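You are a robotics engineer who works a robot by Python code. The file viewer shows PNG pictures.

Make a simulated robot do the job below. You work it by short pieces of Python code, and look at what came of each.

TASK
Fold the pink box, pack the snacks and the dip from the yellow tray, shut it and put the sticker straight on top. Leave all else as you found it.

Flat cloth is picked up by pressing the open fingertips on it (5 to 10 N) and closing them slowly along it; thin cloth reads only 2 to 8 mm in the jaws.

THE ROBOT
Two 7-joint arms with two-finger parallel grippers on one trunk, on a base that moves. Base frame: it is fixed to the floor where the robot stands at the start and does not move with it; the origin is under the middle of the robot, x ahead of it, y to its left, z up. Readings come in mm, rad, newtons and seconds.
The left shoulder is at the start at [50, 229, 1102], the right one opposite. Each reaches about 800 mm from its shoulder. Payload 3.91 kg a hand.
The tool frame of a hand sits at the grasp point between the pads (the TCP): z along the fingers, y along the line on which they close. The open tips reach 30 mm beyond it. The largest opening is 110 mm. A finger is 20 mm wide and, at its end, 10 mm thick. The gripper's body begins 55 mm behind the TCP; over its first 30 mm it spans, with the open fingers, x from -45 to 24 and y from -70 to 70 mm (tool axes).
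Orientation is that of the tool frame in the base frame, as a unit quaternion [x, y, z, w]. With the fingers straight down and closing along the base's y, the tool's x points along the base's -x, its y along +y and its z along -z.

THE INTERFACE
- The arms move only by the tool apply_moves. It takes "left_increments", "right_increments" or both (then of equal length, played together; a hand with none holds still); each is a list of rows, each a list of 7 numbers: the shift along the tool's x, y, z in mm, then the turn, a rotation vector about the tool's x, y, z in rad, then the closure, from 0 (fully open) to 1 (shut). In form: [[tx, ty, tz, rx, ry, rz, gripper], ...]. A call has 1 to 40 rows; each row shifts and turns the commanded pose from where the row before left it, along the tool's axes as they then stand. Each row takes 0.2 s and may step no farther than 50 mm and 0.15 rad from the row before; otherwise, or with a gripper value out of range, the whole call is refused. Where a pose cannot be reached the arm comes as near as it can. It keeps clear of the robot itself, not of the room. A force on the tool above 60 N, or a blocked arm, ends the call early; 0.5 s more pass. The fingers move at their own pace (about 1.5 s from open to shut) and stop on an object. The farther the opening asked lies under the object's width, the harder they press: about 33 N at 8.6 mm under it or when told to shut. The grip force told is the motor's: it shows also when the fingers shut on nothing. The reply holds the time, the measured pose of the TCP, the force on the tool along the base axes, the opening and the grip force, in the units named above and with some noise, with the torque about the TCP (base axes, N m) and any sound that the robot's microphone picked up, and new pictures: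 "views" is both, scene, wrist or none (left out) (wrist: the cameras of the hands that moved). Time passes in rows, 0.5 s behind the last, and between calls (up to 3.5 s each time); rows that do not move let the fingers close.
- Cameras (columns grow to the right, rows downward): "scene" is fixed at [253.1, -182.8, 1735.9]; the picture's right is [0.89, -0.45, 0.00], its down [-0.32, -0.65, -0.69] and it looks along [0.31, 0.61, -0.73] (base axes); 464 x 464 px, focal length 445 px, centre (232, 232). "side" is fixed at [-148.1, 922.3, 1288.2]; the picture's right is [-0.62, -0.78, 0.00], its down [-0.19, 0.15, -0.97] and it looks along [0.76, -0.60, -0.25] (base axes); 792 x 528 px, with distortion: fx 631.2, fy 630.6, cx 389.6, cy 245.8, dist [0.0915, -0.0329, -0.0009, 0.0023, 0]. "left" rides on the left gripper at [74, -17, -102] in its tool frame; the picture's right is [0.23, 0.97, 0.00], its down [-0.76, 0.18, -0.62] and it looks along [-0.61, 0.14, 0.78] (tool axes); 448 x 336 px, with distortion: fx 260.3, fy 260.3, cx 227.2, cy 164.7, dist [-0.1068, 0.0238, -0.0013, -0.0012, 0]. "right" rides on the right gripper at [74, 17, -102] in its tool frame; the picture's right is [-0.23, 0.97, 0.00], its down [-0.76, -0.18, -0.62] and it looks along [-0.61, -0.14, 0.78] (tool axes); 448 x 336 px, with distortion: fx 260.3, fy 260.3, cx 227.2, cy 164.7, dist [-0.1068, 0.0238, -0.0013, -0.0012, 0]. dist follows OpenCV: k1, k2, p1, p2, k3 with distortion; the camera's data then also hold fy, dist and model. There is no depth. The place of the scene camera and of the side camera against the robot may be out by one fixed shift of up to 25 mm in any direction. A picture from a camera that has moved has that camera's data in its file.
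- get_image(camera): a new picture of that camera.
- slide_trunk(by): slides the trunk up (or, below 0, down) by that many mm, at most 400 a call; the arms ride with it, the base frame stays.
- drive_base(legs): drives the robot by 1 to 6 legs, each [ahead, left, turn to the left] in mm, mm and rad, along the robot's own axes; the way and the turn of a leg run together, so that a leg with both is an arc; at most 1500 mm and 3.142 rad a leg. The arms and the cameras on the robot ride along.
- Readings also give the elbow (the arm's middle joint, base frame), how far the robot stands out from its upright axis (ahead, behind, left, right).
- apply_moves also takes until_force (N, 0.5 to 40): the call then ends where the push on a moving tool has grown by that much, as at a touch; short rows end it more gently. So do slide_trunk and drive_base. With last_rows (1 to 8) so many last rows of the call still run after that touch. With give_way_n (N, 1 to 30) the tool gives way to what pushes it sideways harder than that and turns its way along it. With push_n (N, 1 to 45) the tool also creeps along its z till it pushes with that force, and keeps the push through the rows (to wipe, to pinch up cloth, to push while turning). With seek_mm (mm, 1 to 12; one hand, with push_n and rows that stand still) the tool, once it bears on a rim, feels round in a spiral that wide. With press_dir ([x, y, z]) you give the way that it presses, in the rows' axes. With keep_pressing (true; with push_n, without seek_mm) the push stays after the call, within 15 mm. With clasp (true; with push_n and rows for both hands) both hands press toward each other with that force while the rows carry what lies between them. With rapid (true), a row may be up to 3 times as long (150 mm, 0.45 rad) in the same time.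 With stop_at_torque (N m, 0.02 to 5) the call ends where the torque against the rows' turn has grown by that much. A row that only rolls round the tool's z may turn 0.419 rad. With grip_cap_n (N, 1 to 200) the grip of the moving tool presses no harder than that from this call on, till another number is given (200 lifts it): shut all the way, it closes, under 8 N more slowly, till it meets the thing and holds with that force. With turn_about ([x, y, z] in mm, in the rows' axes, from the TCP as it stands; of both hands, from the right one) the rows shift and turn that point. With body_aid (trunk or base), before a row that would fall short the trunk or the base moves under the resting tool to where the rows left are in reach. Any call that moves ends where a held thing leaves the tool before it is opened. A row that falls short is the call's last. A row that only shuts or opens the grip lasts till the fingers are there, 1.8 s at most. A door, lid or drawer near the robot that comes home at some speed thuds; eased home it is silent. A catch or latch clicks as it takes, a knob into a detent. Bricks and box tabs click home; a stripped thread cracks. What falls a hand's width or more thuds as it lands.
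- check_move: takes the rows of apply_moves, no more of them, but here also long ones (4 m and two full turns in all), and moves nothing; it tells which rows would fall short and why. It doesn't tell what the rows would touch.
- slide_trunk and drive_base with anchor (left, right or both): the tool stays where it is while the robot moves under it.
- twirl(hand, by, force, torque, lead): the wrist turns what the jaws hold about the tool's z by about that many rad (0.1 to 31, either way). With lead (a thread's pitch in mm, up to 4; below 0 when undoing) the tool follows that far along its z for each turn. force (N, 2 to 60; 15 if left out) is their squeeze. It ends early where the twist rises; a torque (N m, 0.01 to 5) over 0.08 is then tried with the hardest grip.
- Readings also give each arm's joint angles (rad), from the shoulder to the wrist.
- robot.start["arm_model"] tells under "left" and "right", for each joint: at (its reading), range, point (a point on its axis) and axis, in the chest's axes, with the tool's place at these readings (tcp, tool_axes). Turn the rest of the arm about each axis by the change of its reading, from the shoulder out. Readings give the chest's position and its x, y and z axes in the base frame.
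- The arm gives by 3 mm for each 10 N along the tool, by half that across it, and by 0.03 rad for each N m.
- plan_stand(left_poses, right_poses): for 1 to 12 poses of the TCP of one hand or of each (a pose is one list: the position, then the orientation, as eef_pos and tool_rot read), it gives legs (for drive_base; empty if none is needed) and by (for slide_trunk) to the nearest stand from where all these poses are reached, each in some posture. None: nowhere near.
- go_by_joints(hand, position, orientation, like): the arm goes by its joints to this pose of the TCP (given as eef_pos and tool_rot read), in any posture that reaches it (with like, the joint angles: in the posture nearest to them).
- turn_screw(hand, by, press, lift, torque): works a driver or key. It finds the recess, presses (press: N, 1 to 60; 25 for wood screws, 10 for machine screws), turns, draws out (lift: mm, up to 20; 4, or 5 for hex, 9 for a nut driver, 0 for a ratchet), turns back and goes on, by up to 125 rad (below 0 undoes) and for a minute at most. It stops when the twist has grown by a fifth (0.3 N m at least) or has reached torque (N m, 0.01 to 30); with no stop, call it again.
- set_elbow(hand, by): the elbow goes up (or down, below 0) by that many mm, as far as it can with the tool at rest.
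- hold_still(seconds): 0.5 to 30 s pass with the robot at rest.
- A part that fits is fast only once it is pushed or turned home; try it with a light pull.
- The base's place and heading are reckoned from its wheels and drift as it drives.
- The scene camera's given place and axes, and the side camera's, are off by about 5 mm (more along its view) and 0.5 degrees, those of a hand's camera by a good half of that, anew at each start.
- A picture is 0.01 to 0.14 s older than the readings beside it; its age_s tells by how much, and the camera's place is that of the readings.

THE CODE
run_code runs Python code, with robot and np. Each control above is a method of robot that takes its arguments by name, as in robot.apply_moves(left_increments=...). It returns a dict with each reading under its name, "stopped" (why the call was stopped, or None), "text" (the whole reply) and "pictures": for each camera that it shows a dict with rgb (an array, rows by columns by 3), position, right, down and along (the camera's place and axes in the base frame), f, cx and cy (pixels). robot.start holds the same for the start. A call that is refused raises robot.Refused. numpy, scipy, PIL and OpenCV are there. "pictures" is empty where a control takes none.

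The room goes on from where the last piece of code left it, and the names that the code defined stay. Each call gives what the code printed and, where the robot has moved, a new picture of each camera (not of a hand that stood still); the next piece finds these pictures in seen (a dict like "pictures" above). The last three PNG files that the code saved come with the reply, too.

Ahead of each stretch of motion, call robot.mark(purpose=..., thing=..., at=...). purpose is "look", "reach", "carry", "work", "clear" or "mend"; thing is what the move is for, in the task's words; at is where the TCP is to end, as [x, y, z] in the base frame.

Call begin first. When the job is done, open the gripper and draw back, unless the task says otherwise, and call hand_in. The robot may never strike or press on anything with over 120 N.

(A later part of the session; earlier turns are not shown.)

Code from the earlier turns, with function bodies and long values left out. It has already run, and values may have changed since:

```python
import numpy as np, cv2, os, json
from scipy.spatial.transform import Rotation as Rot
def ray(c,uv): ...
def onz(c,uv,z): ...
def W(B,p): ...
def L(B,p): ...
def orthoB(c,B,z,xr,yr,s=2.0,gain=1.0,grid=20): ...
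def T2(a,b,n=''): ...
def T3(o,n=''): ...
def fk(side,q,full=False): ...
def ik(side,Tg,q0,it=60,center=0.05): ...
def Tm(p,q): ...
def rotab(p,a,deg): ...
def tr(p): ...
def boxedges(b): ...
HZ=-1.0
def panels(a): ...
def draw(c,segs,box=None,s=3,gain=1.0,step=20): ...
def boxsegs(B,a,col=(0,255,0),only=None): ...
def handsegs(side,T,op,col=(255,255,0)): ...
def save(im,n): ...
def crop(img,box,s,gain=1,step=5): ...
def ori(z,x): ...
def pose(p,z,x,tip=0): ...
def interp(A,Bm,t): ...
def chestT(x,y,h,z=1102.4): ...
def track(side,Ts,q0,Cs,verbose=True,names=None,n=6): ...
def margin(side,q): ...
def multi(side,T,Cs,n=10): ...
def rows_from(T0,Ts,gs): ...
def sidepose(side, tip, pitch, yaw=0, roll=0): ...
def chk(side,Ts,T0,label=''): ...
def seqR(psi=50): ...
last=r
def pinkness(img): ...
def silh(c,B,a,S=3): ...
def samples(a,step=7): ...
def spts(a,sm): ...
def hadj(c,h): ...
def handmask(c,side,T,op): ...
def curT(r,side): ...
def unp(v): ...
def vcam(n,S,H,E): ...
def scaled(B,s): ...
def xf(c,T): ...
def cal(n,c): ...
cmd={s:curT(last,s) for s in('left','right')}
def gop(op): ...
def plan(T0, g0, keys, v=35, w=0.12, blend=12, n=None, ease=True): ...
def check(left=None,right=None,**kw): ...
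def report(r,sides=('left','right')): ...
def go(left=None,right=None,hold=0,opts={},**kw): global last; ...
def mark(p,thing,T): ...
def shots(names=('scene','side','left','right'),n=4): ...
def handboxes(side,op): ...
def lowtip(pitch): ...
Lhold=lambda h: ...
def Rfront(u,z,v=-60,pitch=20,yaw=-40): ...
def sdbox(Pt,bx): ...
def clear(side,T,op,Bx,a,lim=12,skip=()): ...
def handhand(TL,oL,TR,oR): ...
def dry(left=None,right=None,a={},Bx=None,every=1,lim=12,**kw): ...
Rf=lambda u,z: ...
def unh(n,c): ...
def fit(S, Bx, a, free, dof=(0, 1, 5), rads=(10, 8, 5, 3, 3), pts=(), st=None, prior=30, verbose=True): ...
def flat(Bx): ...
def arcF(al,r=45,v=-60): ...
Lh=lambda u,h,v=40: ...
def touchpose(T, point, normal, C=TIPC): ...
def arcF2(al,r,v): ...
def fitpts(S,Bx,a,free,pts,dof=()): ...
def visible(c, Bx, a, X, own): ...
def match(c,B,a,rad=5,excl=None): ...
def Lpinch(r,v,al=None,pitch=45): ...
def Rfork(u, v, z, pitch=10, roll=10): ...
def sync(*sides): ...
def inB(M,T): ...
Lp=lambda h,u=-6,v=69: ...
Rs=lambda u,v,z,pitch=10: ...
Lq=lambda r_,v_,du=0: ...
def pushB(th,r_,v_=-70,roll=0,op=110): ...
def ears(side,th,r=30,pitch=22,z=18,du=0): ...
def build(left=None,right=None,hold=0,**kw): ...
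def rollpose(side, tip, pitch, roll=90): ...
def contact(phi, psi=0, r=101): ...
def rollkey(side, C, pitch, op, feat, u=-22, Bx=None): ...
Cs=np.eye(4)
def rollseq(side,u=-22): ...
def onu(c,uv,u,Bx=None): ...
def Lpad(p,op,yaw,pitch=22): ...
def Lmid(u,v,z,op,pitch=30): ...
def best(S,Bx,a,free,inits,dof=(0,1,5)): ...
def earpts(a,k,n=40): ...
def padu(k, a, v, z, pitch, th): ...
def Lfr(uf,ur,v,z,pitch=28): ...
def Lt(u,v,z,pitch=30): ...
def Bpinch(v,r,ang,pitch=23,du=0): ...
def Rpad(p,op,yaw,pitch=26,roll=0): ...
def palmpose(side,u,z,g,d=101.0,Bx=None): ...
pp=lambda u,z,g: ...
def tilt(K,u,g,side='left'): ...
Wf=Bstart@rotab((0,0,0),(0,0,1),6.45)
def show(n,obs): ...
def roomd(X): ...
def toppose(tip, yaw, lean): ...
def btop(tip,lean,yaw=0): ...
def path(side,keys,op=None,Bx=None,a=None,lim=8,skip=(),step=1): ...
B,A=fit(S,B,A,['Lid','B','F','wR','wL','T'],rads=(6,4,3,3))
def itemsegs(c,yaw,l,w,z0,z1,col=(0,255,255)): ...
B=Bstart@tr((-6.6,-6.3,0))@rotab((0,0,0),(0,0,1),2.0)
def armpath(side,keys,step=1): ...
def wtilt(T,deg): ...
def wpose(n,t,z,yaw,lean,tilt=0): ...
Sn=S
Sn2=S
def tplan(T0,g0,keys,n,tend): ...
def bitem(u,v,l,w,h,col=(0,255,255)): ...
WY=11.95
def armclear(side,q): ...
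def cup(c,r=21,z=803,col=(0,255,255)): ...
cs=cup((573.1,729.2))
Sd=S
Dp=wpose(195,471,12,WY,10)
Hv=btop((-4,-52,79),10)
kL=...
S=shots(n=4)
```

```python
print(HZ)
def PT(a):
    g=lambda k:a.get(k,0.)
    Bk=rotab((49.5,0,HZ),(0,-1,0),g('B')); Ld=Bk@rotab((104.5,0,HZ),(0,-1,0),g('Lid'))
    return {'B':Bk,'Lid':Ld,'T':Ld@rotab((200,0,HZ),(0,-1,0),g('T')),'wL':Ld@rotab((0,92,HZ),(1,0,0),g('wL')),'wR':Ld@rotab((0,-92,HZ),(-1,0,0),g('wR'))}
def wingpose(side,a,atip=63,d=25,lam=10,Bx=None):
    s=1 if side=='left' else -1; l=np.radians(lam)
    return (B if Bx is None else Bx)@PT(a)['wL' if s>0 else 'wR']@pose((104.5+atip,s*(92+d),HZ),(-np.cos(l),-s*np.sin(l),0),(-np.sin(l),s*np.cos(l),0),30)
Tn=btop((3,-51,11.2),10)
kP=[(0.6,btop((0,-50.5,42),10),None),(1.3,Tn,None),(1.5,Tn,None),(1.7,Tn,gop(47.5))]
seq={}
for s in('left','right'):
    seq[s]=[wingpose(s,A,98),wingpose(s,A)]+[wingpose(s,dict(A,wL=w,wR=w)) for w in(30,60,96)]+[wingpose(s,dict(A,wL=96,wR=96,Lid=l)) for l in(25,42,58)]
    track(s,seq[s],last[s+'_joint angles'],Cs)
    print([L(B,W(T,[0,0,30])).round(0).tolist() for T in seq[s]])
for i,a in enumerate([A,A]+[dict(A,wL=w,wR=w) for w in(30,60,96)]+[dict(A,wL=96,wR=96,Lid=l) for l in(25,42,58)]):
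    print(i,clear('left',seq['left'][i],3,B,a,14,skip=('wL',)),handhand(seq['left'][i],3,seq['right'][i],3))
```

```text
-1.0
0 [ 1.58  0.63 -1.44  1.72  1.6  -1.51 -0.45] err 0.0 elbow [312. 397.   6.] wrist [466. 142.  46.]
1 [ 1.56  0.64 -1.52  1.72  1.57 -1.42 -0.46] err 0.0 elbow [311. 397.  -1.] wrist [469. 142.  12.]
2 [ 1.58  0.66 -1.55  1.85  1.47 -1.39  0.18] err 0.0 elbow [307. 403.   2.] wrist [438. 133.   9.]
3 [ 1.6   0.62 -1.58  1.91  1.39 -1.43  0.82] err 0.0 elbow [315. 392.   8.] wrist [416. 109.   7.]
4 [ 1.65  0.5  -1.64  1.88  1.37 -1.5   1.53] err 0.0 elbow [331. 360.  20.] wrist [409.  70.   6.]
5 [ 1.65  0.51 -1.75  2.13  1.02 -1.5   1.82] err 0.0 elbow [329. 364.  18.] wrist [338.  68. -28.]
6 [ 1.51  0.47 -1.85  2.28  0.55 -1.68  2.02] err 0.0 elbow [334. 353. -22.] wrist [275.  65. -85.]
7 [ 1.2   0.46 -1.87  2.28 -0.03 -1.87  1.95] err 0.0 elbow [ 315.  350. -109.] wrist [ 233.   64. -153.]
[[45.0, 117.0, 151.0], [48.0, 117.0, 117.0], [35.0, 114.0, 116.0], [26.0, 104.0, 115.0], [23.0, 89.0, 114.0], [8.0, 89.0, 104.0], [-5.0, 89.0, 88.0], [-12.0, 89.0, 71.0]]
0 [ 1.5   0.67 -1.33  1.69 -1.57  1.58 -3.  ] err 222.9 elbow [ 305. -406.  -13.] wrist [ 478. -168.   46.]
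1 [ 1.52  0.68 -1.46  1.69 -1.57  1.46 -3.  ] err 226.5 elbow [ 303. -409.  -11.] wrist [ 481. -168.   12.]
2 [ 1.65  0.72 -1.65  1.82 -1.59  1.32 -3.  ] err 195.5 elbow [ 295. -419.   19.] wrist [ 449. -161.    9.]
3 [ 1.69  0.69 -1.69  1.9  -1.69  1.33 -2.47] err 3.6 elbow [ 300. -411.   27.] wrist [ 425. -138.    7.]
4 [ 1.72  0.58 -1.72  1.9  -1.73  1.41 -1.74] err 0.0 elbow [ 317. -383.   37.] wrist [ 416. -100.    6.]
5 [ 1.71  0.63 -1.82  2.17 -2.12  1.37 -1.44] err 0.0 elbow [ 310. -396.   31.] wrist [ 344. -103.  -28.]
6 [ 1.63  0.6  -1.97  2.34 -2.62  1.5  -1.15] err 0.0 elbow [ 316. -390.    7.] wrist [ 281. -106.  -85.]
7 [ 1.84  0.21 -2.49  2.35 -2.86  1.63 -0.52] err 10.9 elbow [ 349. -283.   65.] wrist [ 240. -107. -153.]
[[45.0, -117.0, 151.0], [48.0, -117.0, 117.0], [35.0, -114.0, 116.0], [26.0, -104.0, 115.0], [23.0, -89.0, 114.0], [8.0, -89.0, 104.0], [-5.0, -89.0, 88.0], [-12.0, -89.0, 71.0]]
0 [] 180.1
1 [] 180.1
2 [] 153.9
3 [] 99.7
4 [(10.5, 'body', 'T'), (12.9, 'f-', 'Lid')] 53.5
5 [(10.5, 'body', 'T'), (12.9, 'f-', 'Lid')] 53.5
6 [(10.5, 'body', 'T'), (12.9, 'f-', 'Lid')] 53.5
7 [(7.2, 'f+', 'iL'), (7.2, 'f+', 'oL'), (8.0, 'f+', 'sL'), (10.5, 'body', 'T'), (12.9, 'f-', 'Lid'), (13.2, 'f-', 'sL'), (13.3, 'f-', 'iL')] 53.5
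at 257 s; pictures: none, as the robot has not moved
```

```python
RZ=rotab((0,0,0),(0,0,1),180)
def wp(side,a,atip=64,d=25,lam=4,Bx=None):
    T=wingpose(side,a,atip,d,lam,Bx); return T@RZ if side=='right' else T
st=[(98,A),(64,A)]+[(64,dict(A,wL=w,wR=w)) for w in(30,60,96)]+[(64,dict(A,wL=96,wR=96,Lid=l)) for l in(25,42,56)]
for s in('left','right'):
    seq[s]=[wp(s,a,at) for at,a in st]
    track(s,seq[s],last[s+'_joint angles'],Cs)
for i,(at,a) in enumerate(st):
    print(i,clear('left',seq['left'][i],3,B,a,14,skip=('wL',)),clear('right',seq['right'][i],3,B,a,14,skip=('wR',)),handhand(seq['left'][i],3,seq['right'][i],3))
def chk(side,Ts):
    rows=[];prev=cmd[side]
    for T in Ts:
        D=np.linalg.inv(prev)@T; rows.append(list(D[:3,3])+list(Rot.from_matrix(D[:3,:3]).as_rotvec())+[0.9]); prev=T
    return rows
print(robot.check_move(right_increments=chk('right',seq['right']))['text'][:700])
print(robot.check_move(left_increments=chk('left',seq['left']))['text'][:700])
print(np.degrees(Rot.from_matrix((np.linalg.inv(cmd['right'])@seq['right'][0])[:3,:3]).as_rotvec()))
```

```text
0 [ 1.64  0.57 -1.5   1.69  1.59 -1.57 -0.41] err 0.0 elbow [321. 380.  20.] wrist [467. 119.  49.]
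1 [ 1.63  0.57 -1.6   1.69  1.57 -1.47 -0.42] err 0.0 elbow [321. 380.  16.] wrist [470. 119.  15.]
2 [ 1.64  0.59 -1.62  1.77  1.54 -1.45  0.18] err 0.0 elbow [319. 384.  19.] wrist [450. 113.  14.]
3 [ 1.66  0.56 -1.64  1.81  1.51 -1.46  0.77] err 0.0 elbow [323. 376.  23.] wrist [436.  98.  12.]
4 [ 1.68  0.49 -1.66  1.79  1.5  -1.48  1.45] err 0.0 elbow [332. 356.  29.] wrist [432.  73.  12.]
5 [ 1.68  0.52 -1.74  2.07  1.16 -1.45  1.74] err 0.0 elbow [327. 367.  27.] wrist [357.  71. -16.]
6 [ 1.56  0.5  -1.82  2.26  0.7  -1.6   1.99] err 0.0 elbow [332. 360.  -7.] wrist [290.  68. -68.]
7 [ 1.34  0.47 -1.86  2.31  0.23 -1.79  2.01] err 0.0 elbow [326. 352. -72.] wrist [ 248.   67. -124.]
0 [ 1.86  0.61 -1.81  1.67 -1.37  1.37 -0.58] err 0.0 elbow [ 305. -391.   72.] wrist [ 477. -145.   49.]
1 [ 1.74  0.62 -1.75  1.67 -1.48  1.37 -0.57] err 0.0 elbow [ 311. -392.   41.] wrist [ 480. -145.   15.]
2 [ 1.72  0.64 -1.72  1.76 -1.54  1.38  0.03] err 0.0 elbow [ 308. -399.   36.] wrist [ 460. -140.   14.]
3 [ 1.72  0.63 -1.71  1.81 -1.59  1.39  0.63] err 0.0 elbow [ 311. -394.   35.] wrist [ 444. -126.   12.]
4 [ 1.73  0.56 -1.73  1.81 -1.61  1.42  1.32] err 0.0 elbow [ 320. -377.   40.] wrist [ 438. -102.   12.]
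5 [ 1.71  0.63 -1.78  2.1  -1.98  1.36  1.61] err 0.0 elbow [ 310. -396.   32.] wrist [ 364. -105.  -17.]
6 [ 1.59  0.64 -1.86  2.31 -2.48  1.46  1.87] err 0.0 elbow [ 309. -400.    0.] wrist [ 297. -107.  -68.]
7 [ 1.57  0.56 -2.1   2.37 -2.86  1.59  2.13] err 12.3 elbow [ 322. -379.  -10.] wrist [ 255. -109. -124.]
0 [] [] 105.1
1 [] [] 105.1
2 [] [] 114.6
3 [] [] 90.5
4 [(5.0, 'body', 'T'), (12.8, 'f-', 'Lid')] [(5.0, 'body', 'T'), (12.9, 'f-', 'Lid')] 56.4
5 [(5.0, 'body', 'T'), (12.8, 'f-', 'Lid')] [(5.0, 'body', 'T'), (12.9, 'f-', 'Lid')] 56.4
6 [(5.0, 'body', 'T'), (12.8, 'f-', 'Lid')] [(5.0, 'body', 'T'), (12.9, 'f-', 'Lid')] 56.4
7 [(5.0, 'body', 'T'), (10.6, 'f+', 'iL'), (10.8, 'f+', 'oL'), (11.7, 'f+', 'sL'), (12.8, 'f-', 'Lid')] [(5.0, 'body', 'T'), (10.6, 'f+', 'iR'), (10.8, 'f+', 'oR'), (11.7, 'f+', 'sR'), (12.9, 'f-', 'Lid')] 56.4
right hand would fall short: row 3, 4, 5, 6, 7, 8 (row 3: the arm would meet the other arm; short by 6.0 mm and 0.244 rad; another posture of the arm reaches the last pose; with body_aid the robot looks for a place from which the rows are in reach)
every row is in reach
[  9.66841672 -28.33453397  57.39418704]
at 257 s; pictures: scene, side
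```

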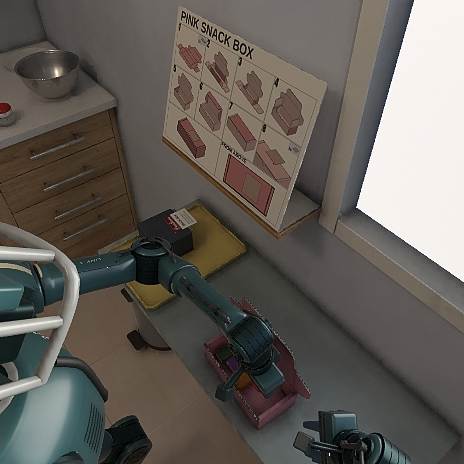

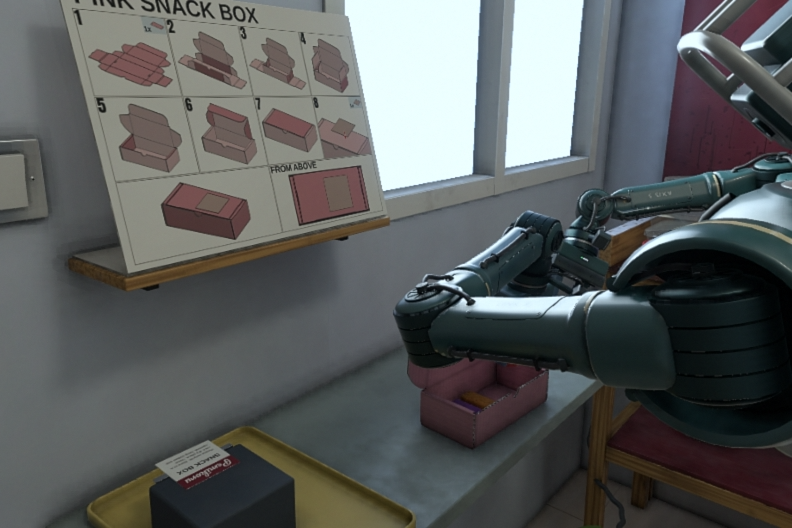

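```python
mark('carry','dip',Tn); go(kP,hold=2)
HL=wp('left',A,100,lam=0); HR=wp('right',A,100,lam=0)
kL=[(0.9,btop((-4,-50,82),10),None),(1.7,btop((-10,35,125),9,-25),gop(40)),(2.5,btop((12,108,155),5,-66),gop(30)),(3.2,HL,gop(30))]
kR=[(1.0,cmd['right'],None),(2.2,interp(cmd['right'],tr((0,0,25))@HR,0.6),gop(30)),(3.2,HR,gop(30))]
path('left',kL,lim=12); print(); path('right',kR,lim=20)
P=build(kL,kR); print([handhand(a,45,b,36) for a,b in zip(P['left'][0],P['right'][0])]); check(kL,kR); armpath('left',kL);
```

```text
left tip(box) [  2.7 -51.    7.1] err [-0.2 -0.1 -4.1] [0.002 0.    0.004] F(box) [ 0.2  0.1 -0.4] M [0.0, 0.01, 0.04] open 48.1 grip 0.1 q [ 1.21  0.05 -1.44  1.49  1.03 -1.62  1.43]
t 259.8 stopped: None ["left joints allow a turn about the tool's z of: [4.538, -2.269]"]
0 [  3. -51.  15.] [(7.8, 'f-2', 'sR'), (8.8, 'f-2', 'iR'), (10.3, 'f-2', 'eBR'), (10.3, 'f-2', 'eFR')]
1 [  2. -51.  24.] [(7.9, 'f-2', 'sR'), (8.9, 'f-2', 'iR'), (11.0, 'f-2', 'eFR')]
2 [  1. -51.  36.] [(9.5, 'f-2', 'sR'), (9.9, 'f-2', 'iR')]

[61.9, 62.0, 62.1, 64.1, 69.1, 75.4, 80.0, 90.4, 102.4, 116.5, 117.6, 114.7, 111.2, 112.6, 118.2, 122.6, 121.3, 117.1, 110.6, 102.5, 95.4, 89.5, 87.0]
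23 rows: every row is in reach
at 260 s; pictures: scene, left, side
```

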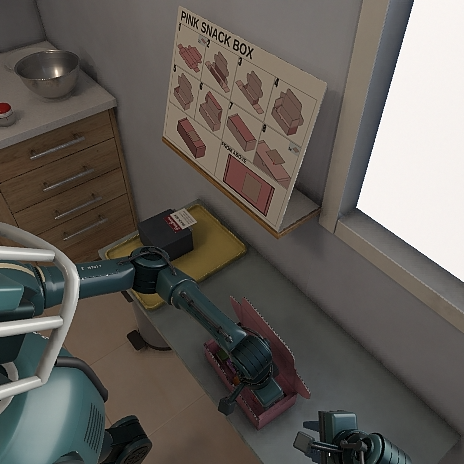

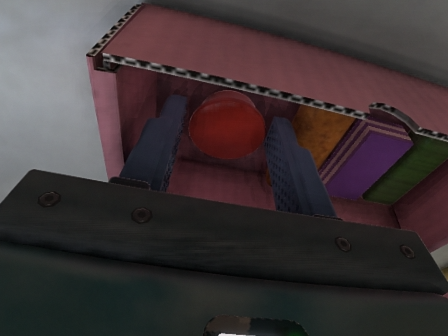

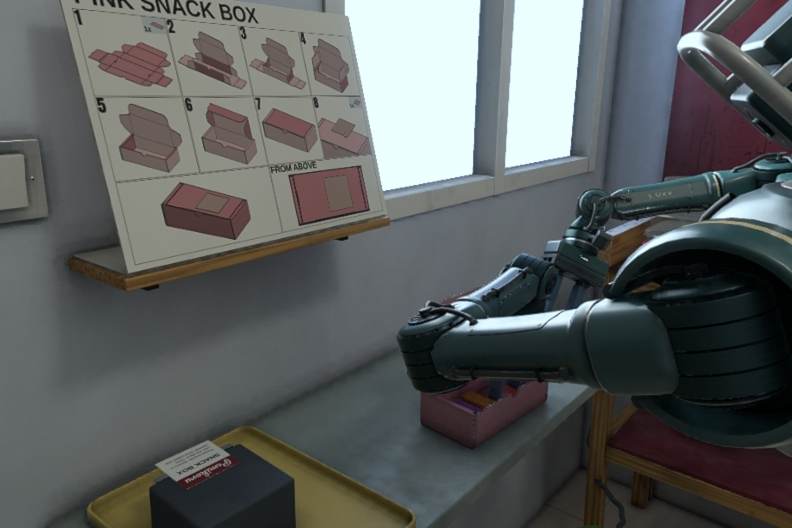

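```python
mark('reach','wings of the pink box lid',wp('left',A,64,lam=0))
go(kL,kR,opts=dict(grip_cap_n=200))
S=shots(n=5)
save(draw(S['left'],boxsegs(B,A),s=3,gain=1.3),'a.png'); save(draw(S['right'],boxsegs(B,A),s=3,gain=1.1),'b.png')
print(last['left_elbow'],last['right_elbow'],last['chest position'])
```

```text
left tip(box) [ 44.  115.3 150.8] err [-0.2 -1.6 -2.6] [-0.005  0.006  0.002] F(box) [-0.3  0.6 -0.2] M [0.0, 0.01, 0.0] open 29.8 grip 0.0 q [ 1.5   0.5  -1.3   1.67  1.45 -1.77 -0.39]
right tip(box) [  45.1 -117.7  151.7] err [ 0.4 -0.7 -1.8] [ 0.003 -0.006 -0.003] F(box) [ 0.7  0.1 -0.5] M [-0.02, -0.01, 0.02] open 29.7 grip 0.0 q [ 2.1   0.49 -2.12  1.67 -1.19  1.22 -0.6 ]
t 265.0 stopped: None ["left joints allow a turn about the tool's z of: [2.618, -3.316]", "right joints allow a turn about the tool's z of: [3.84, -2.443]"]
[322.6, 584.5, 1084.0] [360.1, -139.9, 1235.1] [30.3, 193.4, 1100.3]
at 265 s; pictures: scene, right, left, side, a.png, b.png
```

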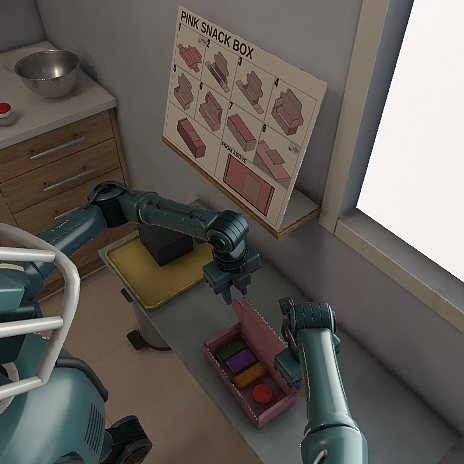

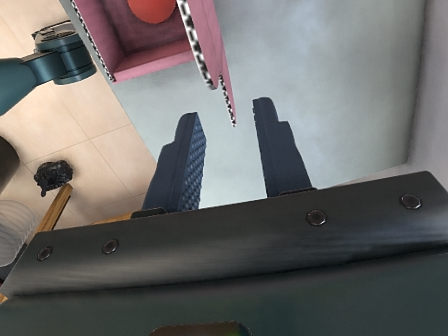

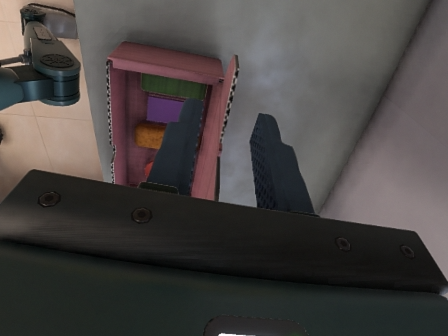

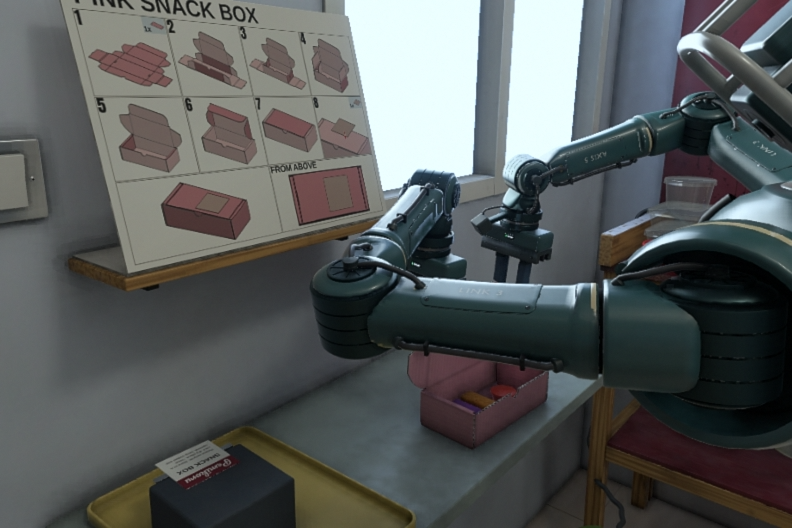

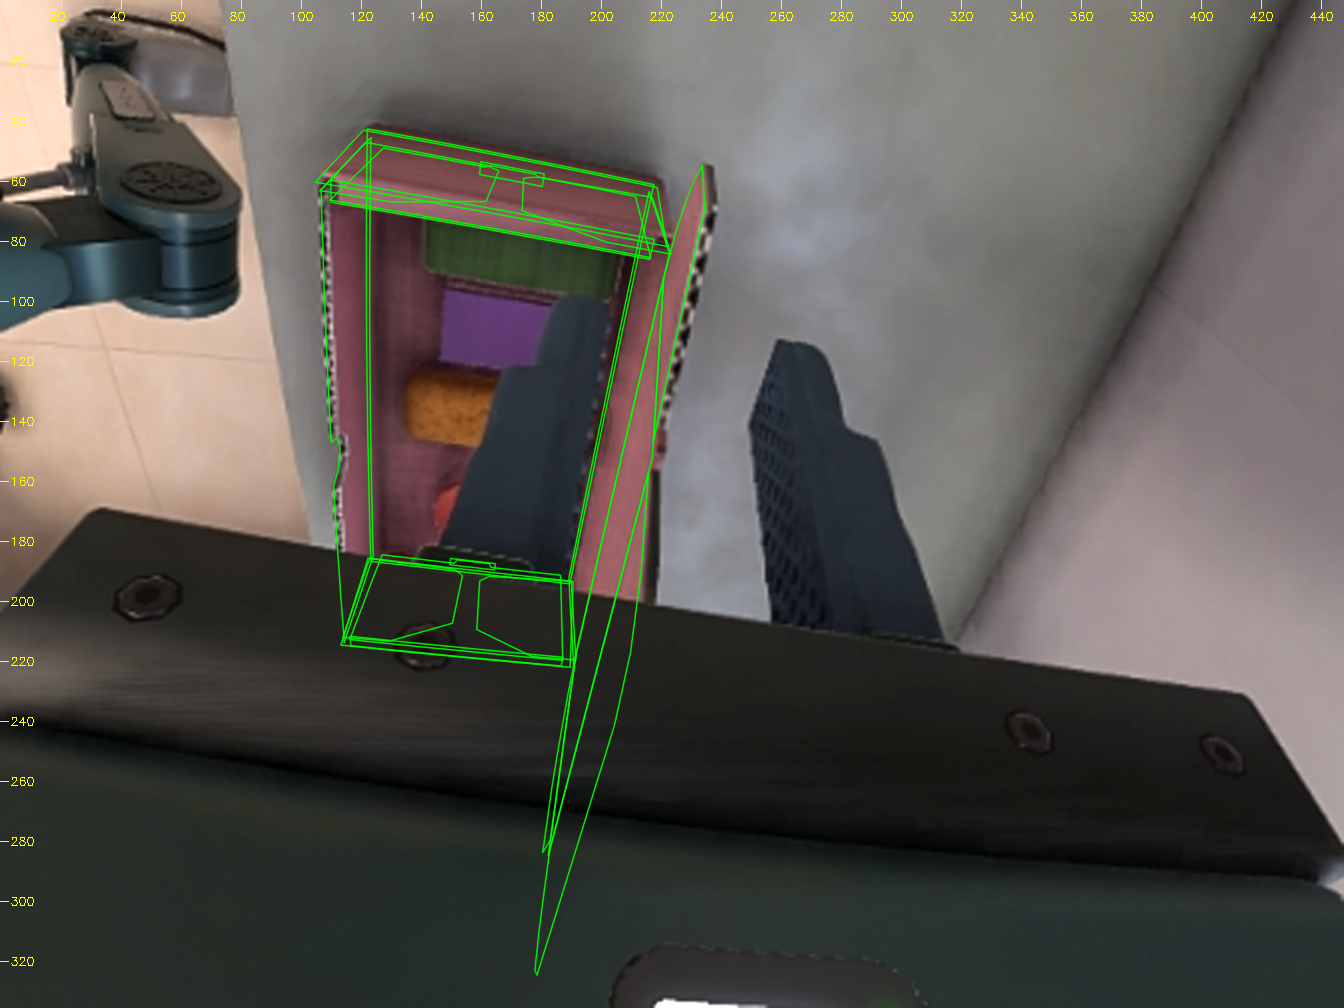

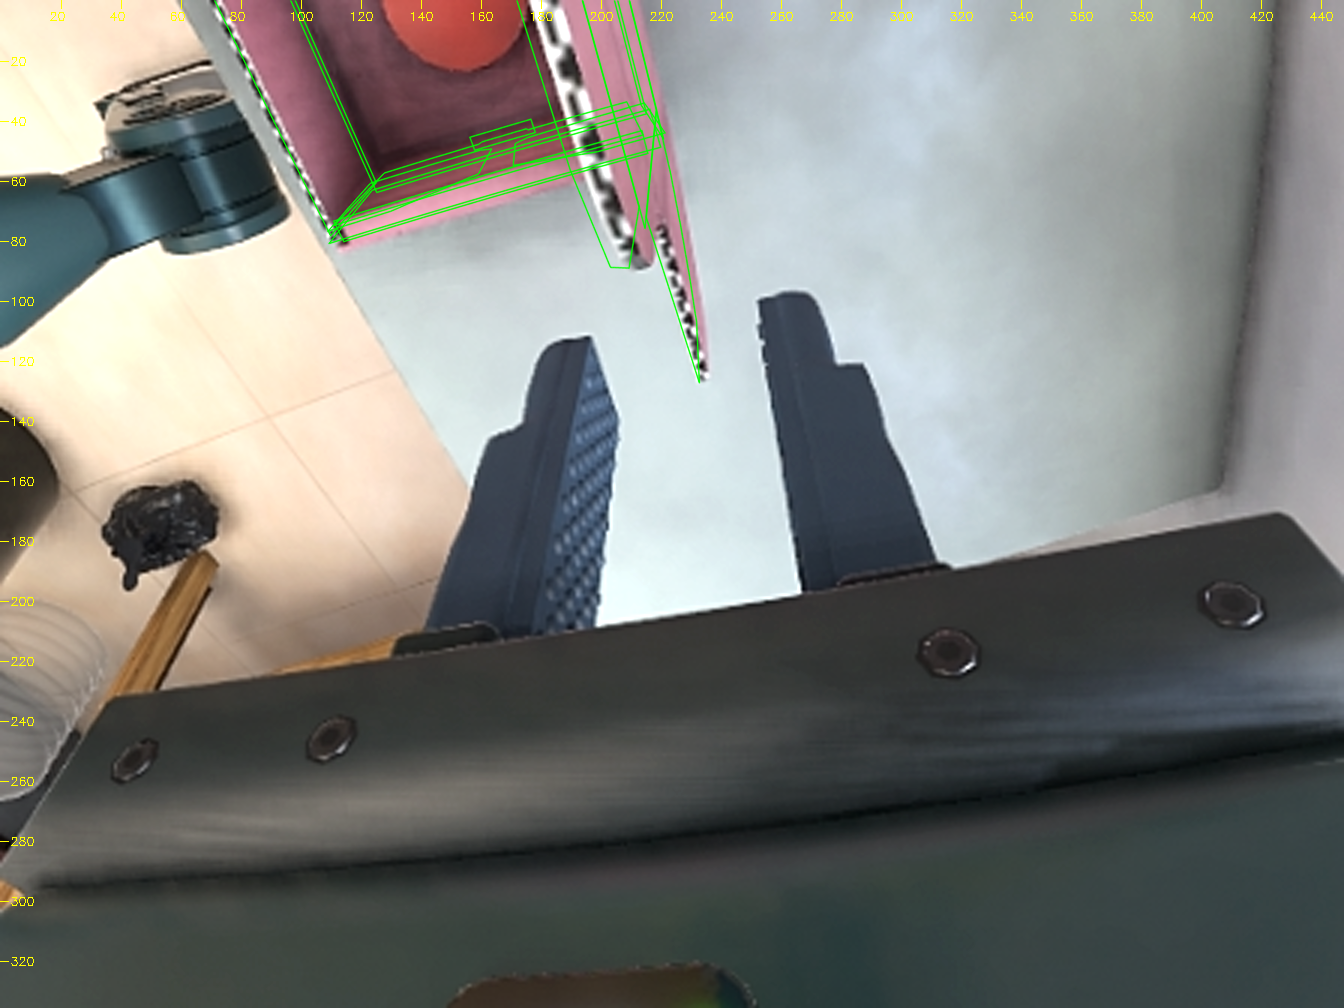

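```python
sync('left','right')
def wkeys(side,states,lam=0,atip=65,d=24):
    return [(t,wp(side,dict(A,**a),atip,d,lam),g) for t,a,g in states]
def chk2(TLs,TRs): return robot.check_move(left_increments=chk('left',TLs),right_increments=chk('right',TRs))['text'][:500]
for lam in(2,0,-3):
    st=[(0,{},1)]+[(0,dict(wL=w,wR=w),1) for w in(30,60,97)]+[(0,dict(wL=97,wR=97,Lid=l),1) for l in(20,30,40,46,50,54,58,62)]
    print(lam,chk2([k[1] for k in wkeys('left',st,lam)],[k[1] for k in wkeys('right',st,lam)]))
track('right',[k[1] for k in wkeys('right',st,0)],last['right_joint angles'],Cs);
for l in (54,58,62):
    a=dict(A,wL=93,wR=93,Lid=l); print(l,clear('left',wp('left',a,65,24,0),3,B,a,14,skip=('wL',)))
```

```text
2 every row is in reach
0 every row is in reach
-3 every row is in reach
0 [ 1.83  0.56 -1.87  1.66 -1.44  1.35 -0.54] err 0.0 elbow [ 316. -377.   64.] wrist [ 479. -129.   17.]
1 [ 1.77  0.58 -1.78  1.71 -1.49  1.41  0.03] err 0.0 elbow [ 315. -383.   49.] wrist [ 467. -126.   16.]
2 [ 1.75  0.58 -1.76  1.74 -1.51  1.42  0.59] err 0.0 elbow [ 317. -381.   45.] wrist [ 458. -117.   15.]
3 [ 1.75  0.54 -1.75  1.74 -1.51  1.43  1.27] err 0.0 elbow [ 323. -371.   45.] wrist [ 454. -103.   15.]
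4 [ 1.74  0.6  -1.76  1.96 -1.75  1.36  1.47] err 0.0 elbow [ 313. -389.   41.] wrist [ 402. -105.    0.]
5 [ 1.69  0.64 -1.78  2.13 -2.01  1.36  1.65] err 0.0 elbow [ 308. -399.   28.] wrist [ 357. -106.  -21.]
6 [ 1.62  0.66 -1.81  2.26 -2.31  1.42  1.8 ] err 0.0 elbow [ 307. -403.    8.] wrist [ 316. -108.  -50.]
7 [ 1.56  0.65 -1.84  2.32 -2.5   1.47  1.88] err 0.0 elbow [ 307. -403.   -9.] wrist [ 295. -109.  -71.]
8 [ 1.52  0.65 -1.87  2.34 -2.63  1.51  1.92] err 0.0 elbow [ 308. -401.  -19.] wrist [ 281. -109.  -86.]
9 [ 1.49  0.64 -1.92  2.36 -2.76  1.54  1.97] err 0.0 elbow [ 309. -398.  -27.] wrist [ 269. -110. -102.]
10 [ 1.51  0.61 -2.01  2.37 -2.86  1.57  2.06] err 3.9 elbow [ 314. -391.  -25.] wrist [ 258. -110. -118.]
11 [ 1.72  0.44 -2.3   2.36 -2.86  1.57  2.36] err 13.3 elbow [ 336. -347.   28.] wrist [ 249. -110. -136.]
54 [(4.5, 'body', 'T'), (10.2, 'f-3', 'T'), (12.2, 'f-2', 'Lid'), (12.2, 'f-2', 'T'), (12.5, 'f-', 'Lid'), (13.1, 'f+', 'Lid'), (13.1, 'f+2', 'Lid')]
58 [(4.5, 'body', 'T'), (10.1, 'f+', 'oL'), (10.2, 'f-3', 'T'), (10.3, 'f+', 'iL'), (11.2, 'f+', 'sL'), (12.2, 'f-2', 'Lid'), (12.2, 'f-2', 'T')]
62 [(4.5, 'body', 'T'), (5.0, 'f+', 'oL'), (5.3, 'f+', 'iL'), (6.3, 'f+', 'sL'), (10.2, 'f-', 'sL'), (10.2, 'f-3', 'T'), (10.4, 'f-', 'iL')]
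at 265 s; pictures: scene, side
```

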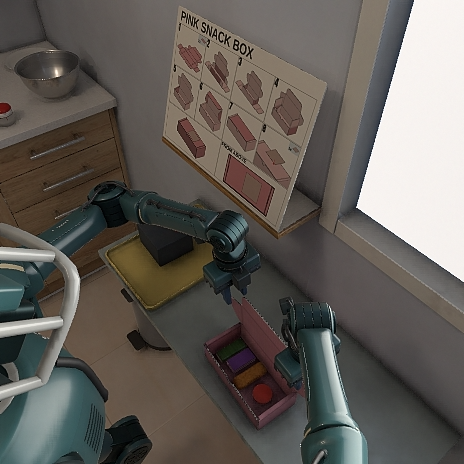

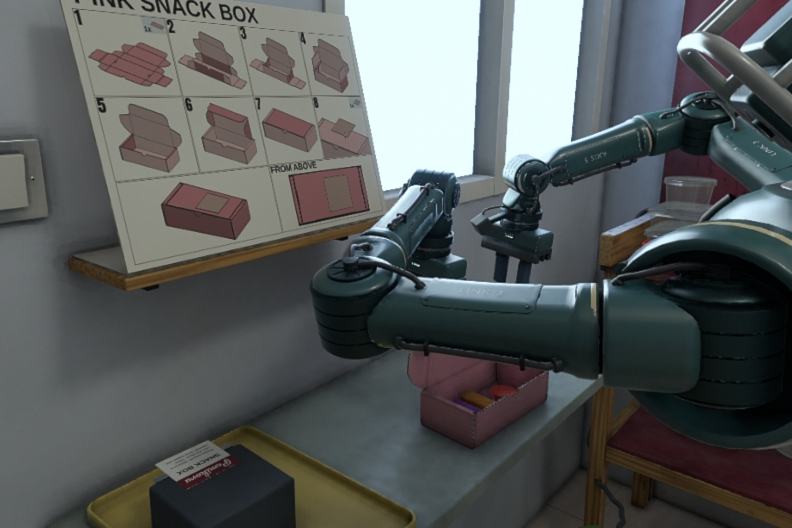

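```python
A.update(Lid=8.3)
st=[(0.7,{},gop(30)),(1.2,{},1.0),(1.6,{},1.0)]
go(wkeys('left',st),wkeys('right',st),hold=1)
if last['left_opening']>0.8 and last['right_opening']>0.8 and not last['stopped']:
    st=[(t,dict(wL=w,wR=w),1.0) for t,w in [(0.5,12),(0.9,27),(1.3,42),(1.7,57),(2.1,72),(2.5,86),(3.0,97)]]
    mark('work','wings of the pink box lid',wp('left',dict(A,wL=97),65,24,0))
    go(wkeys('left',st),wkeys('right',st),hold=1); A.update(wL=97,wR=97)
S=shots(n=5)
save(draw(S['left'],boxsegs(B,A),s=3,gain=1.3),'a.png'); save(draw(S['right'],boxsegs(B,A),s=3,gain=1.1),'b.png'); save(draw(S['scene'],boxsegs(B,A),box=(180,285,320,435),s=6,gain=1.8,step=10),'c.png')
```

```text
left tip(box) [ 49.4 116.7 118.9] err [0.9 0.8 0.3] [ 0.002  0.    -0.003] F(box) [-1.4 -0.3  0.5] M [-0.02, 0.0, -0.01] open 1.6 grip 33.1 q [ 1.44  0.51 -1.33  1.66  1.4  -1.72 -0.42]
right tip(box) [  48.  -114.3  118.9] err [-0.7  1.7  0.3] [-0.002 -0.002 -0.004] F(box) [ 0.4 -0.3  2.6] M [0.02, -0.02, 0.0] open 1.6 grip 32.5 q [ 2.04  0.47 -2.14  1.65 -1.23  1.18 -0.59]
t 267.8 stopped: None ["left joints allow a turn about the tool's z of: [2.443, -3.491]", "right joints allow a turn about the tool's z of: [3.665, -2.443]"]
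left tip(box) [ 25.6  89.3 116.1] err [ 0.9  0.2 -0.8] [ 0.004  0.001 -0.   ] F(box) [ 0.6  1.1 -0.7] M [-0.05, 0.0, -0.03] open 1.6 grip 32.6 q [ 1.4   0.45 -1.31  1.72  1.37 -1.76  1.38]
right tip(box) [ 24.5 -88.  117.8] err [-0.4  1.1  0.9] [-0.003  0.    -0.001] F(box) [ 0.4 -1.   0.4] M [0.03, -0.01, 0.03] open 1.6 grip 33.2 q [ 2.11  0.39 -2.22  1.73 -1.17  1.09  1.18]
t 271.2 stopped: None ["left joints allow a turn about the tool's z of: [4.363, -1.571]", "right joints allow a turn about the tool's z of: [1.92, -4.189]"]
at 271 s; pictures: scene, right, left, side, a.png, b.png, c.png
```

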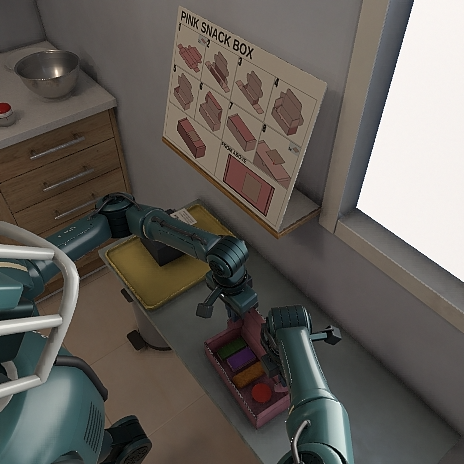

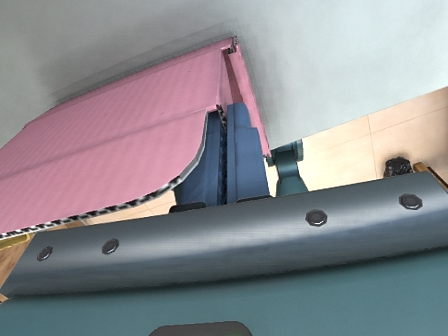

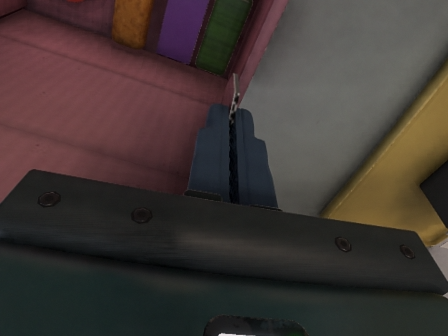

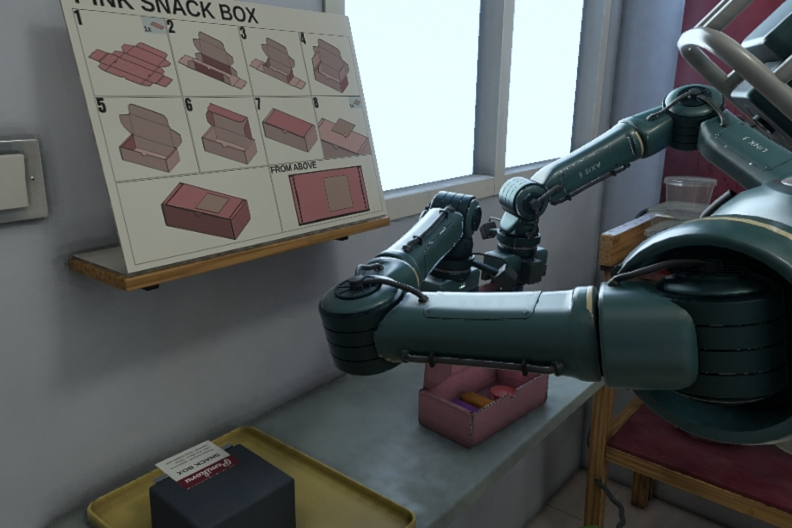

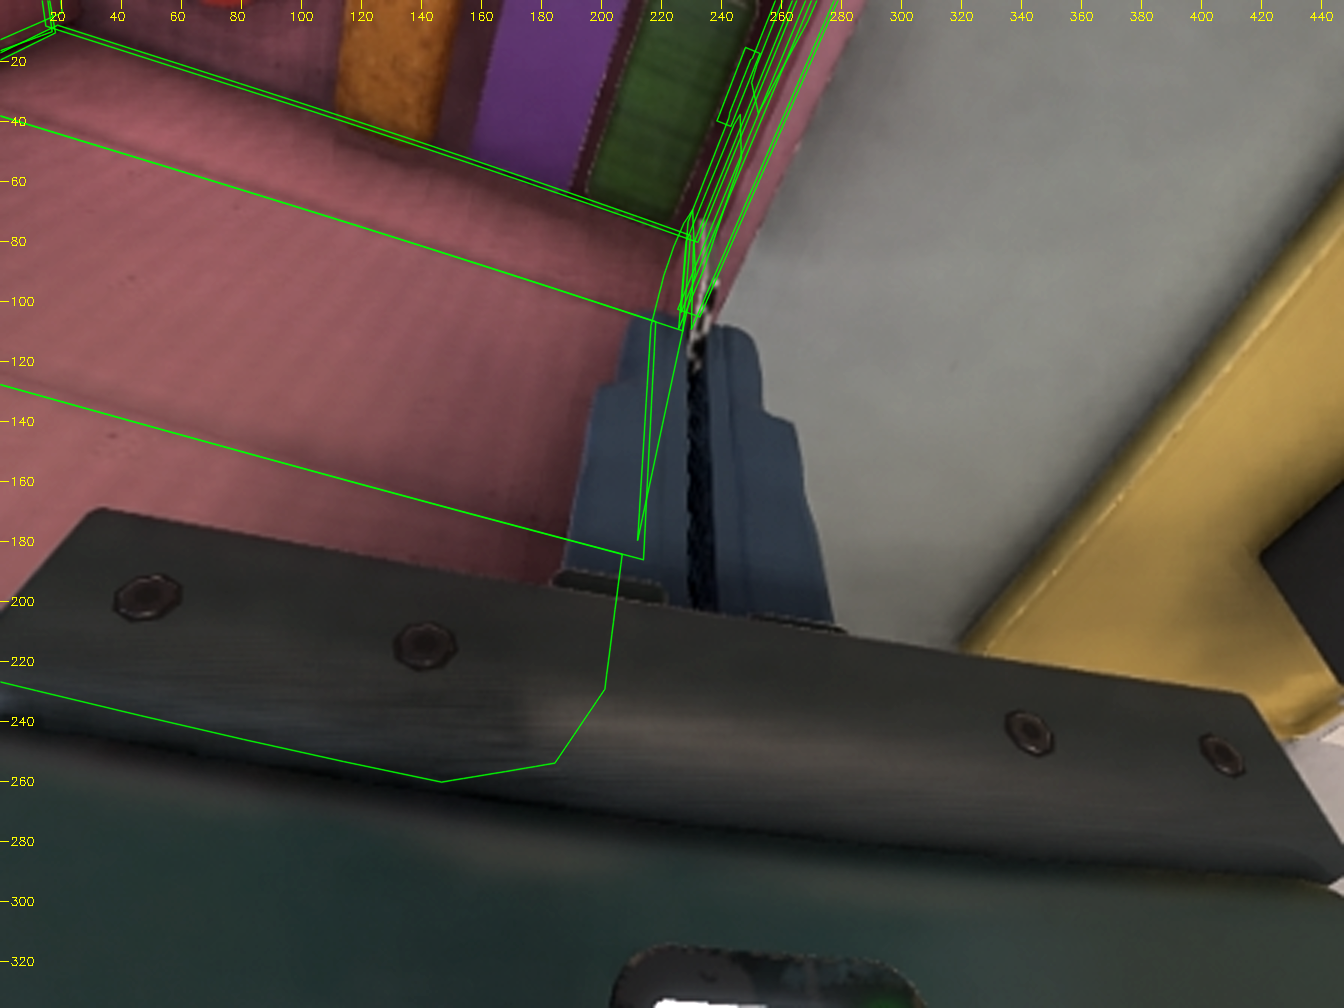

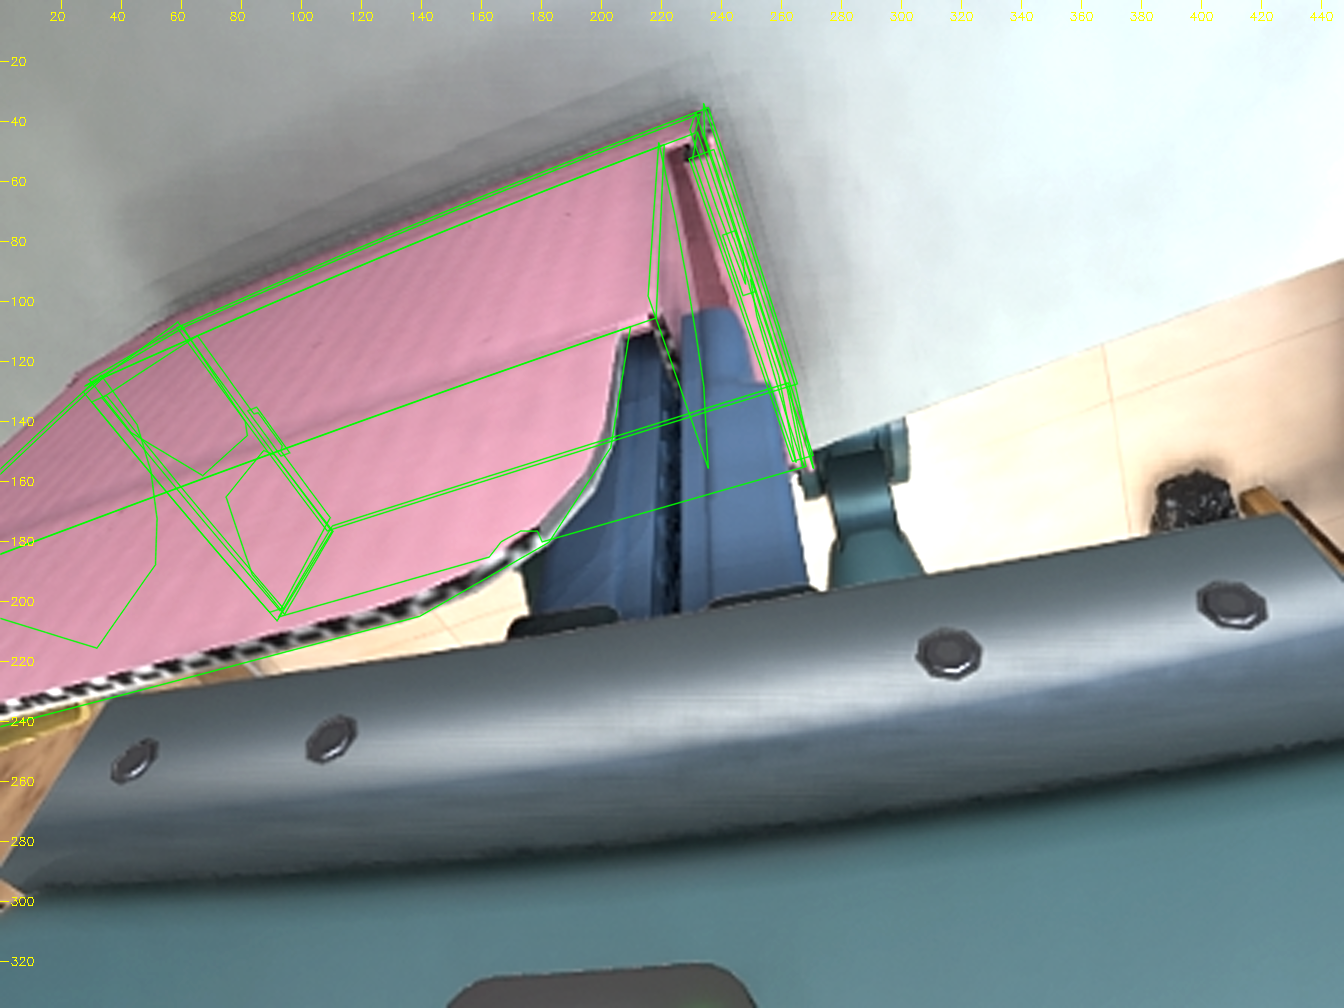

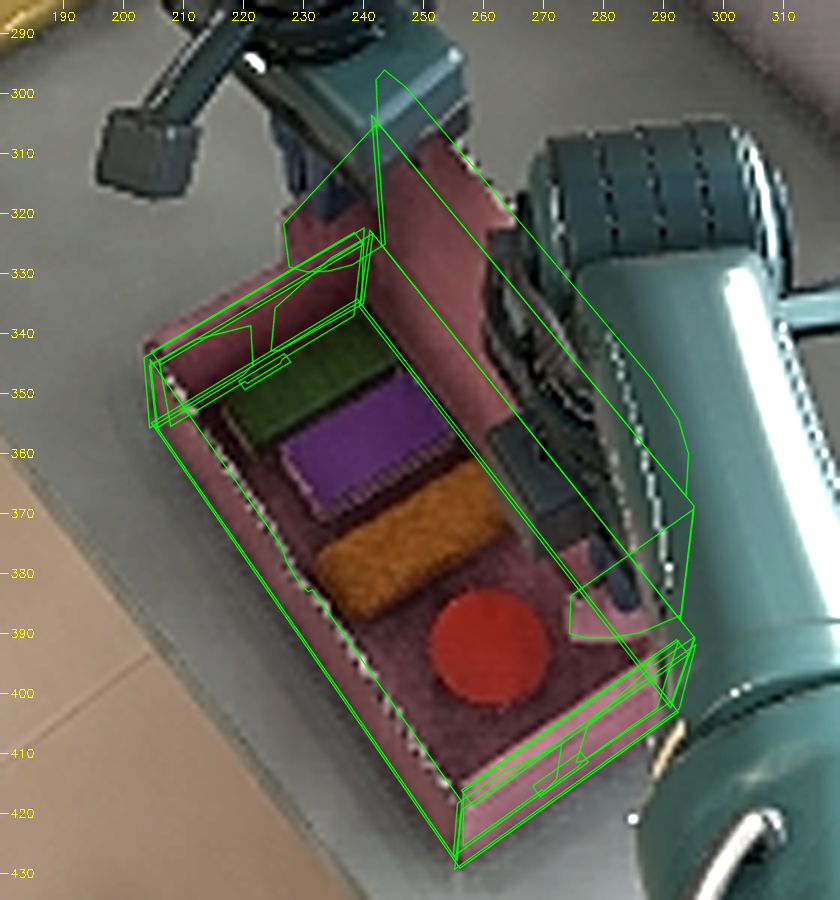

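```python
save(np.hstack([draw(S['left'],[],box=(195,0,295,130),s=8,gain=2.0,step=10),draw(S['right'],[],box=(195,25,295,155),s=8,gain=1.0,step=10)]),'a.png')
for p in [(233.5,73),(238,93)]:
    o,d=ray(S['left'],p); o=L(B,o); d=B[:3,:3].T@d
    print([ (o+d*(z-o[2])/d[2]).round(1).tolist() for z in (90,93,96,120,123,126)])
print(panels(A)['wL'].round(1))
```

```text
[[6.1, 88.0, 90.0], [4.9, 87.6, 93.0], [3.7, 87.1, 96.0], [-5.8, 83.5, 120.0], [-7.0, 83.1, 123.0], [-8.2, 82.6, 126.0]]
[[17.7, 95.6, 90.0], [16.3, 95.0, 93.0], [14.9, 94.4, 96.0], [3.5, 89.6, 120.0], [2.1, 89.0, 123.0], [0.6, 88.4, 126.0]]
[[ 53.4  91.   54.9]
 [ 36.2  88.9  58.1]
 [ 23.6  87.5  67.2]
 [ 12.8  86.3  78.4]
 [  4.4  85.3  90.8]
 [  2.   85.3 122.7]
 [ 46.7  91.  143.1]]
at 271 s; pictures: a.png
```

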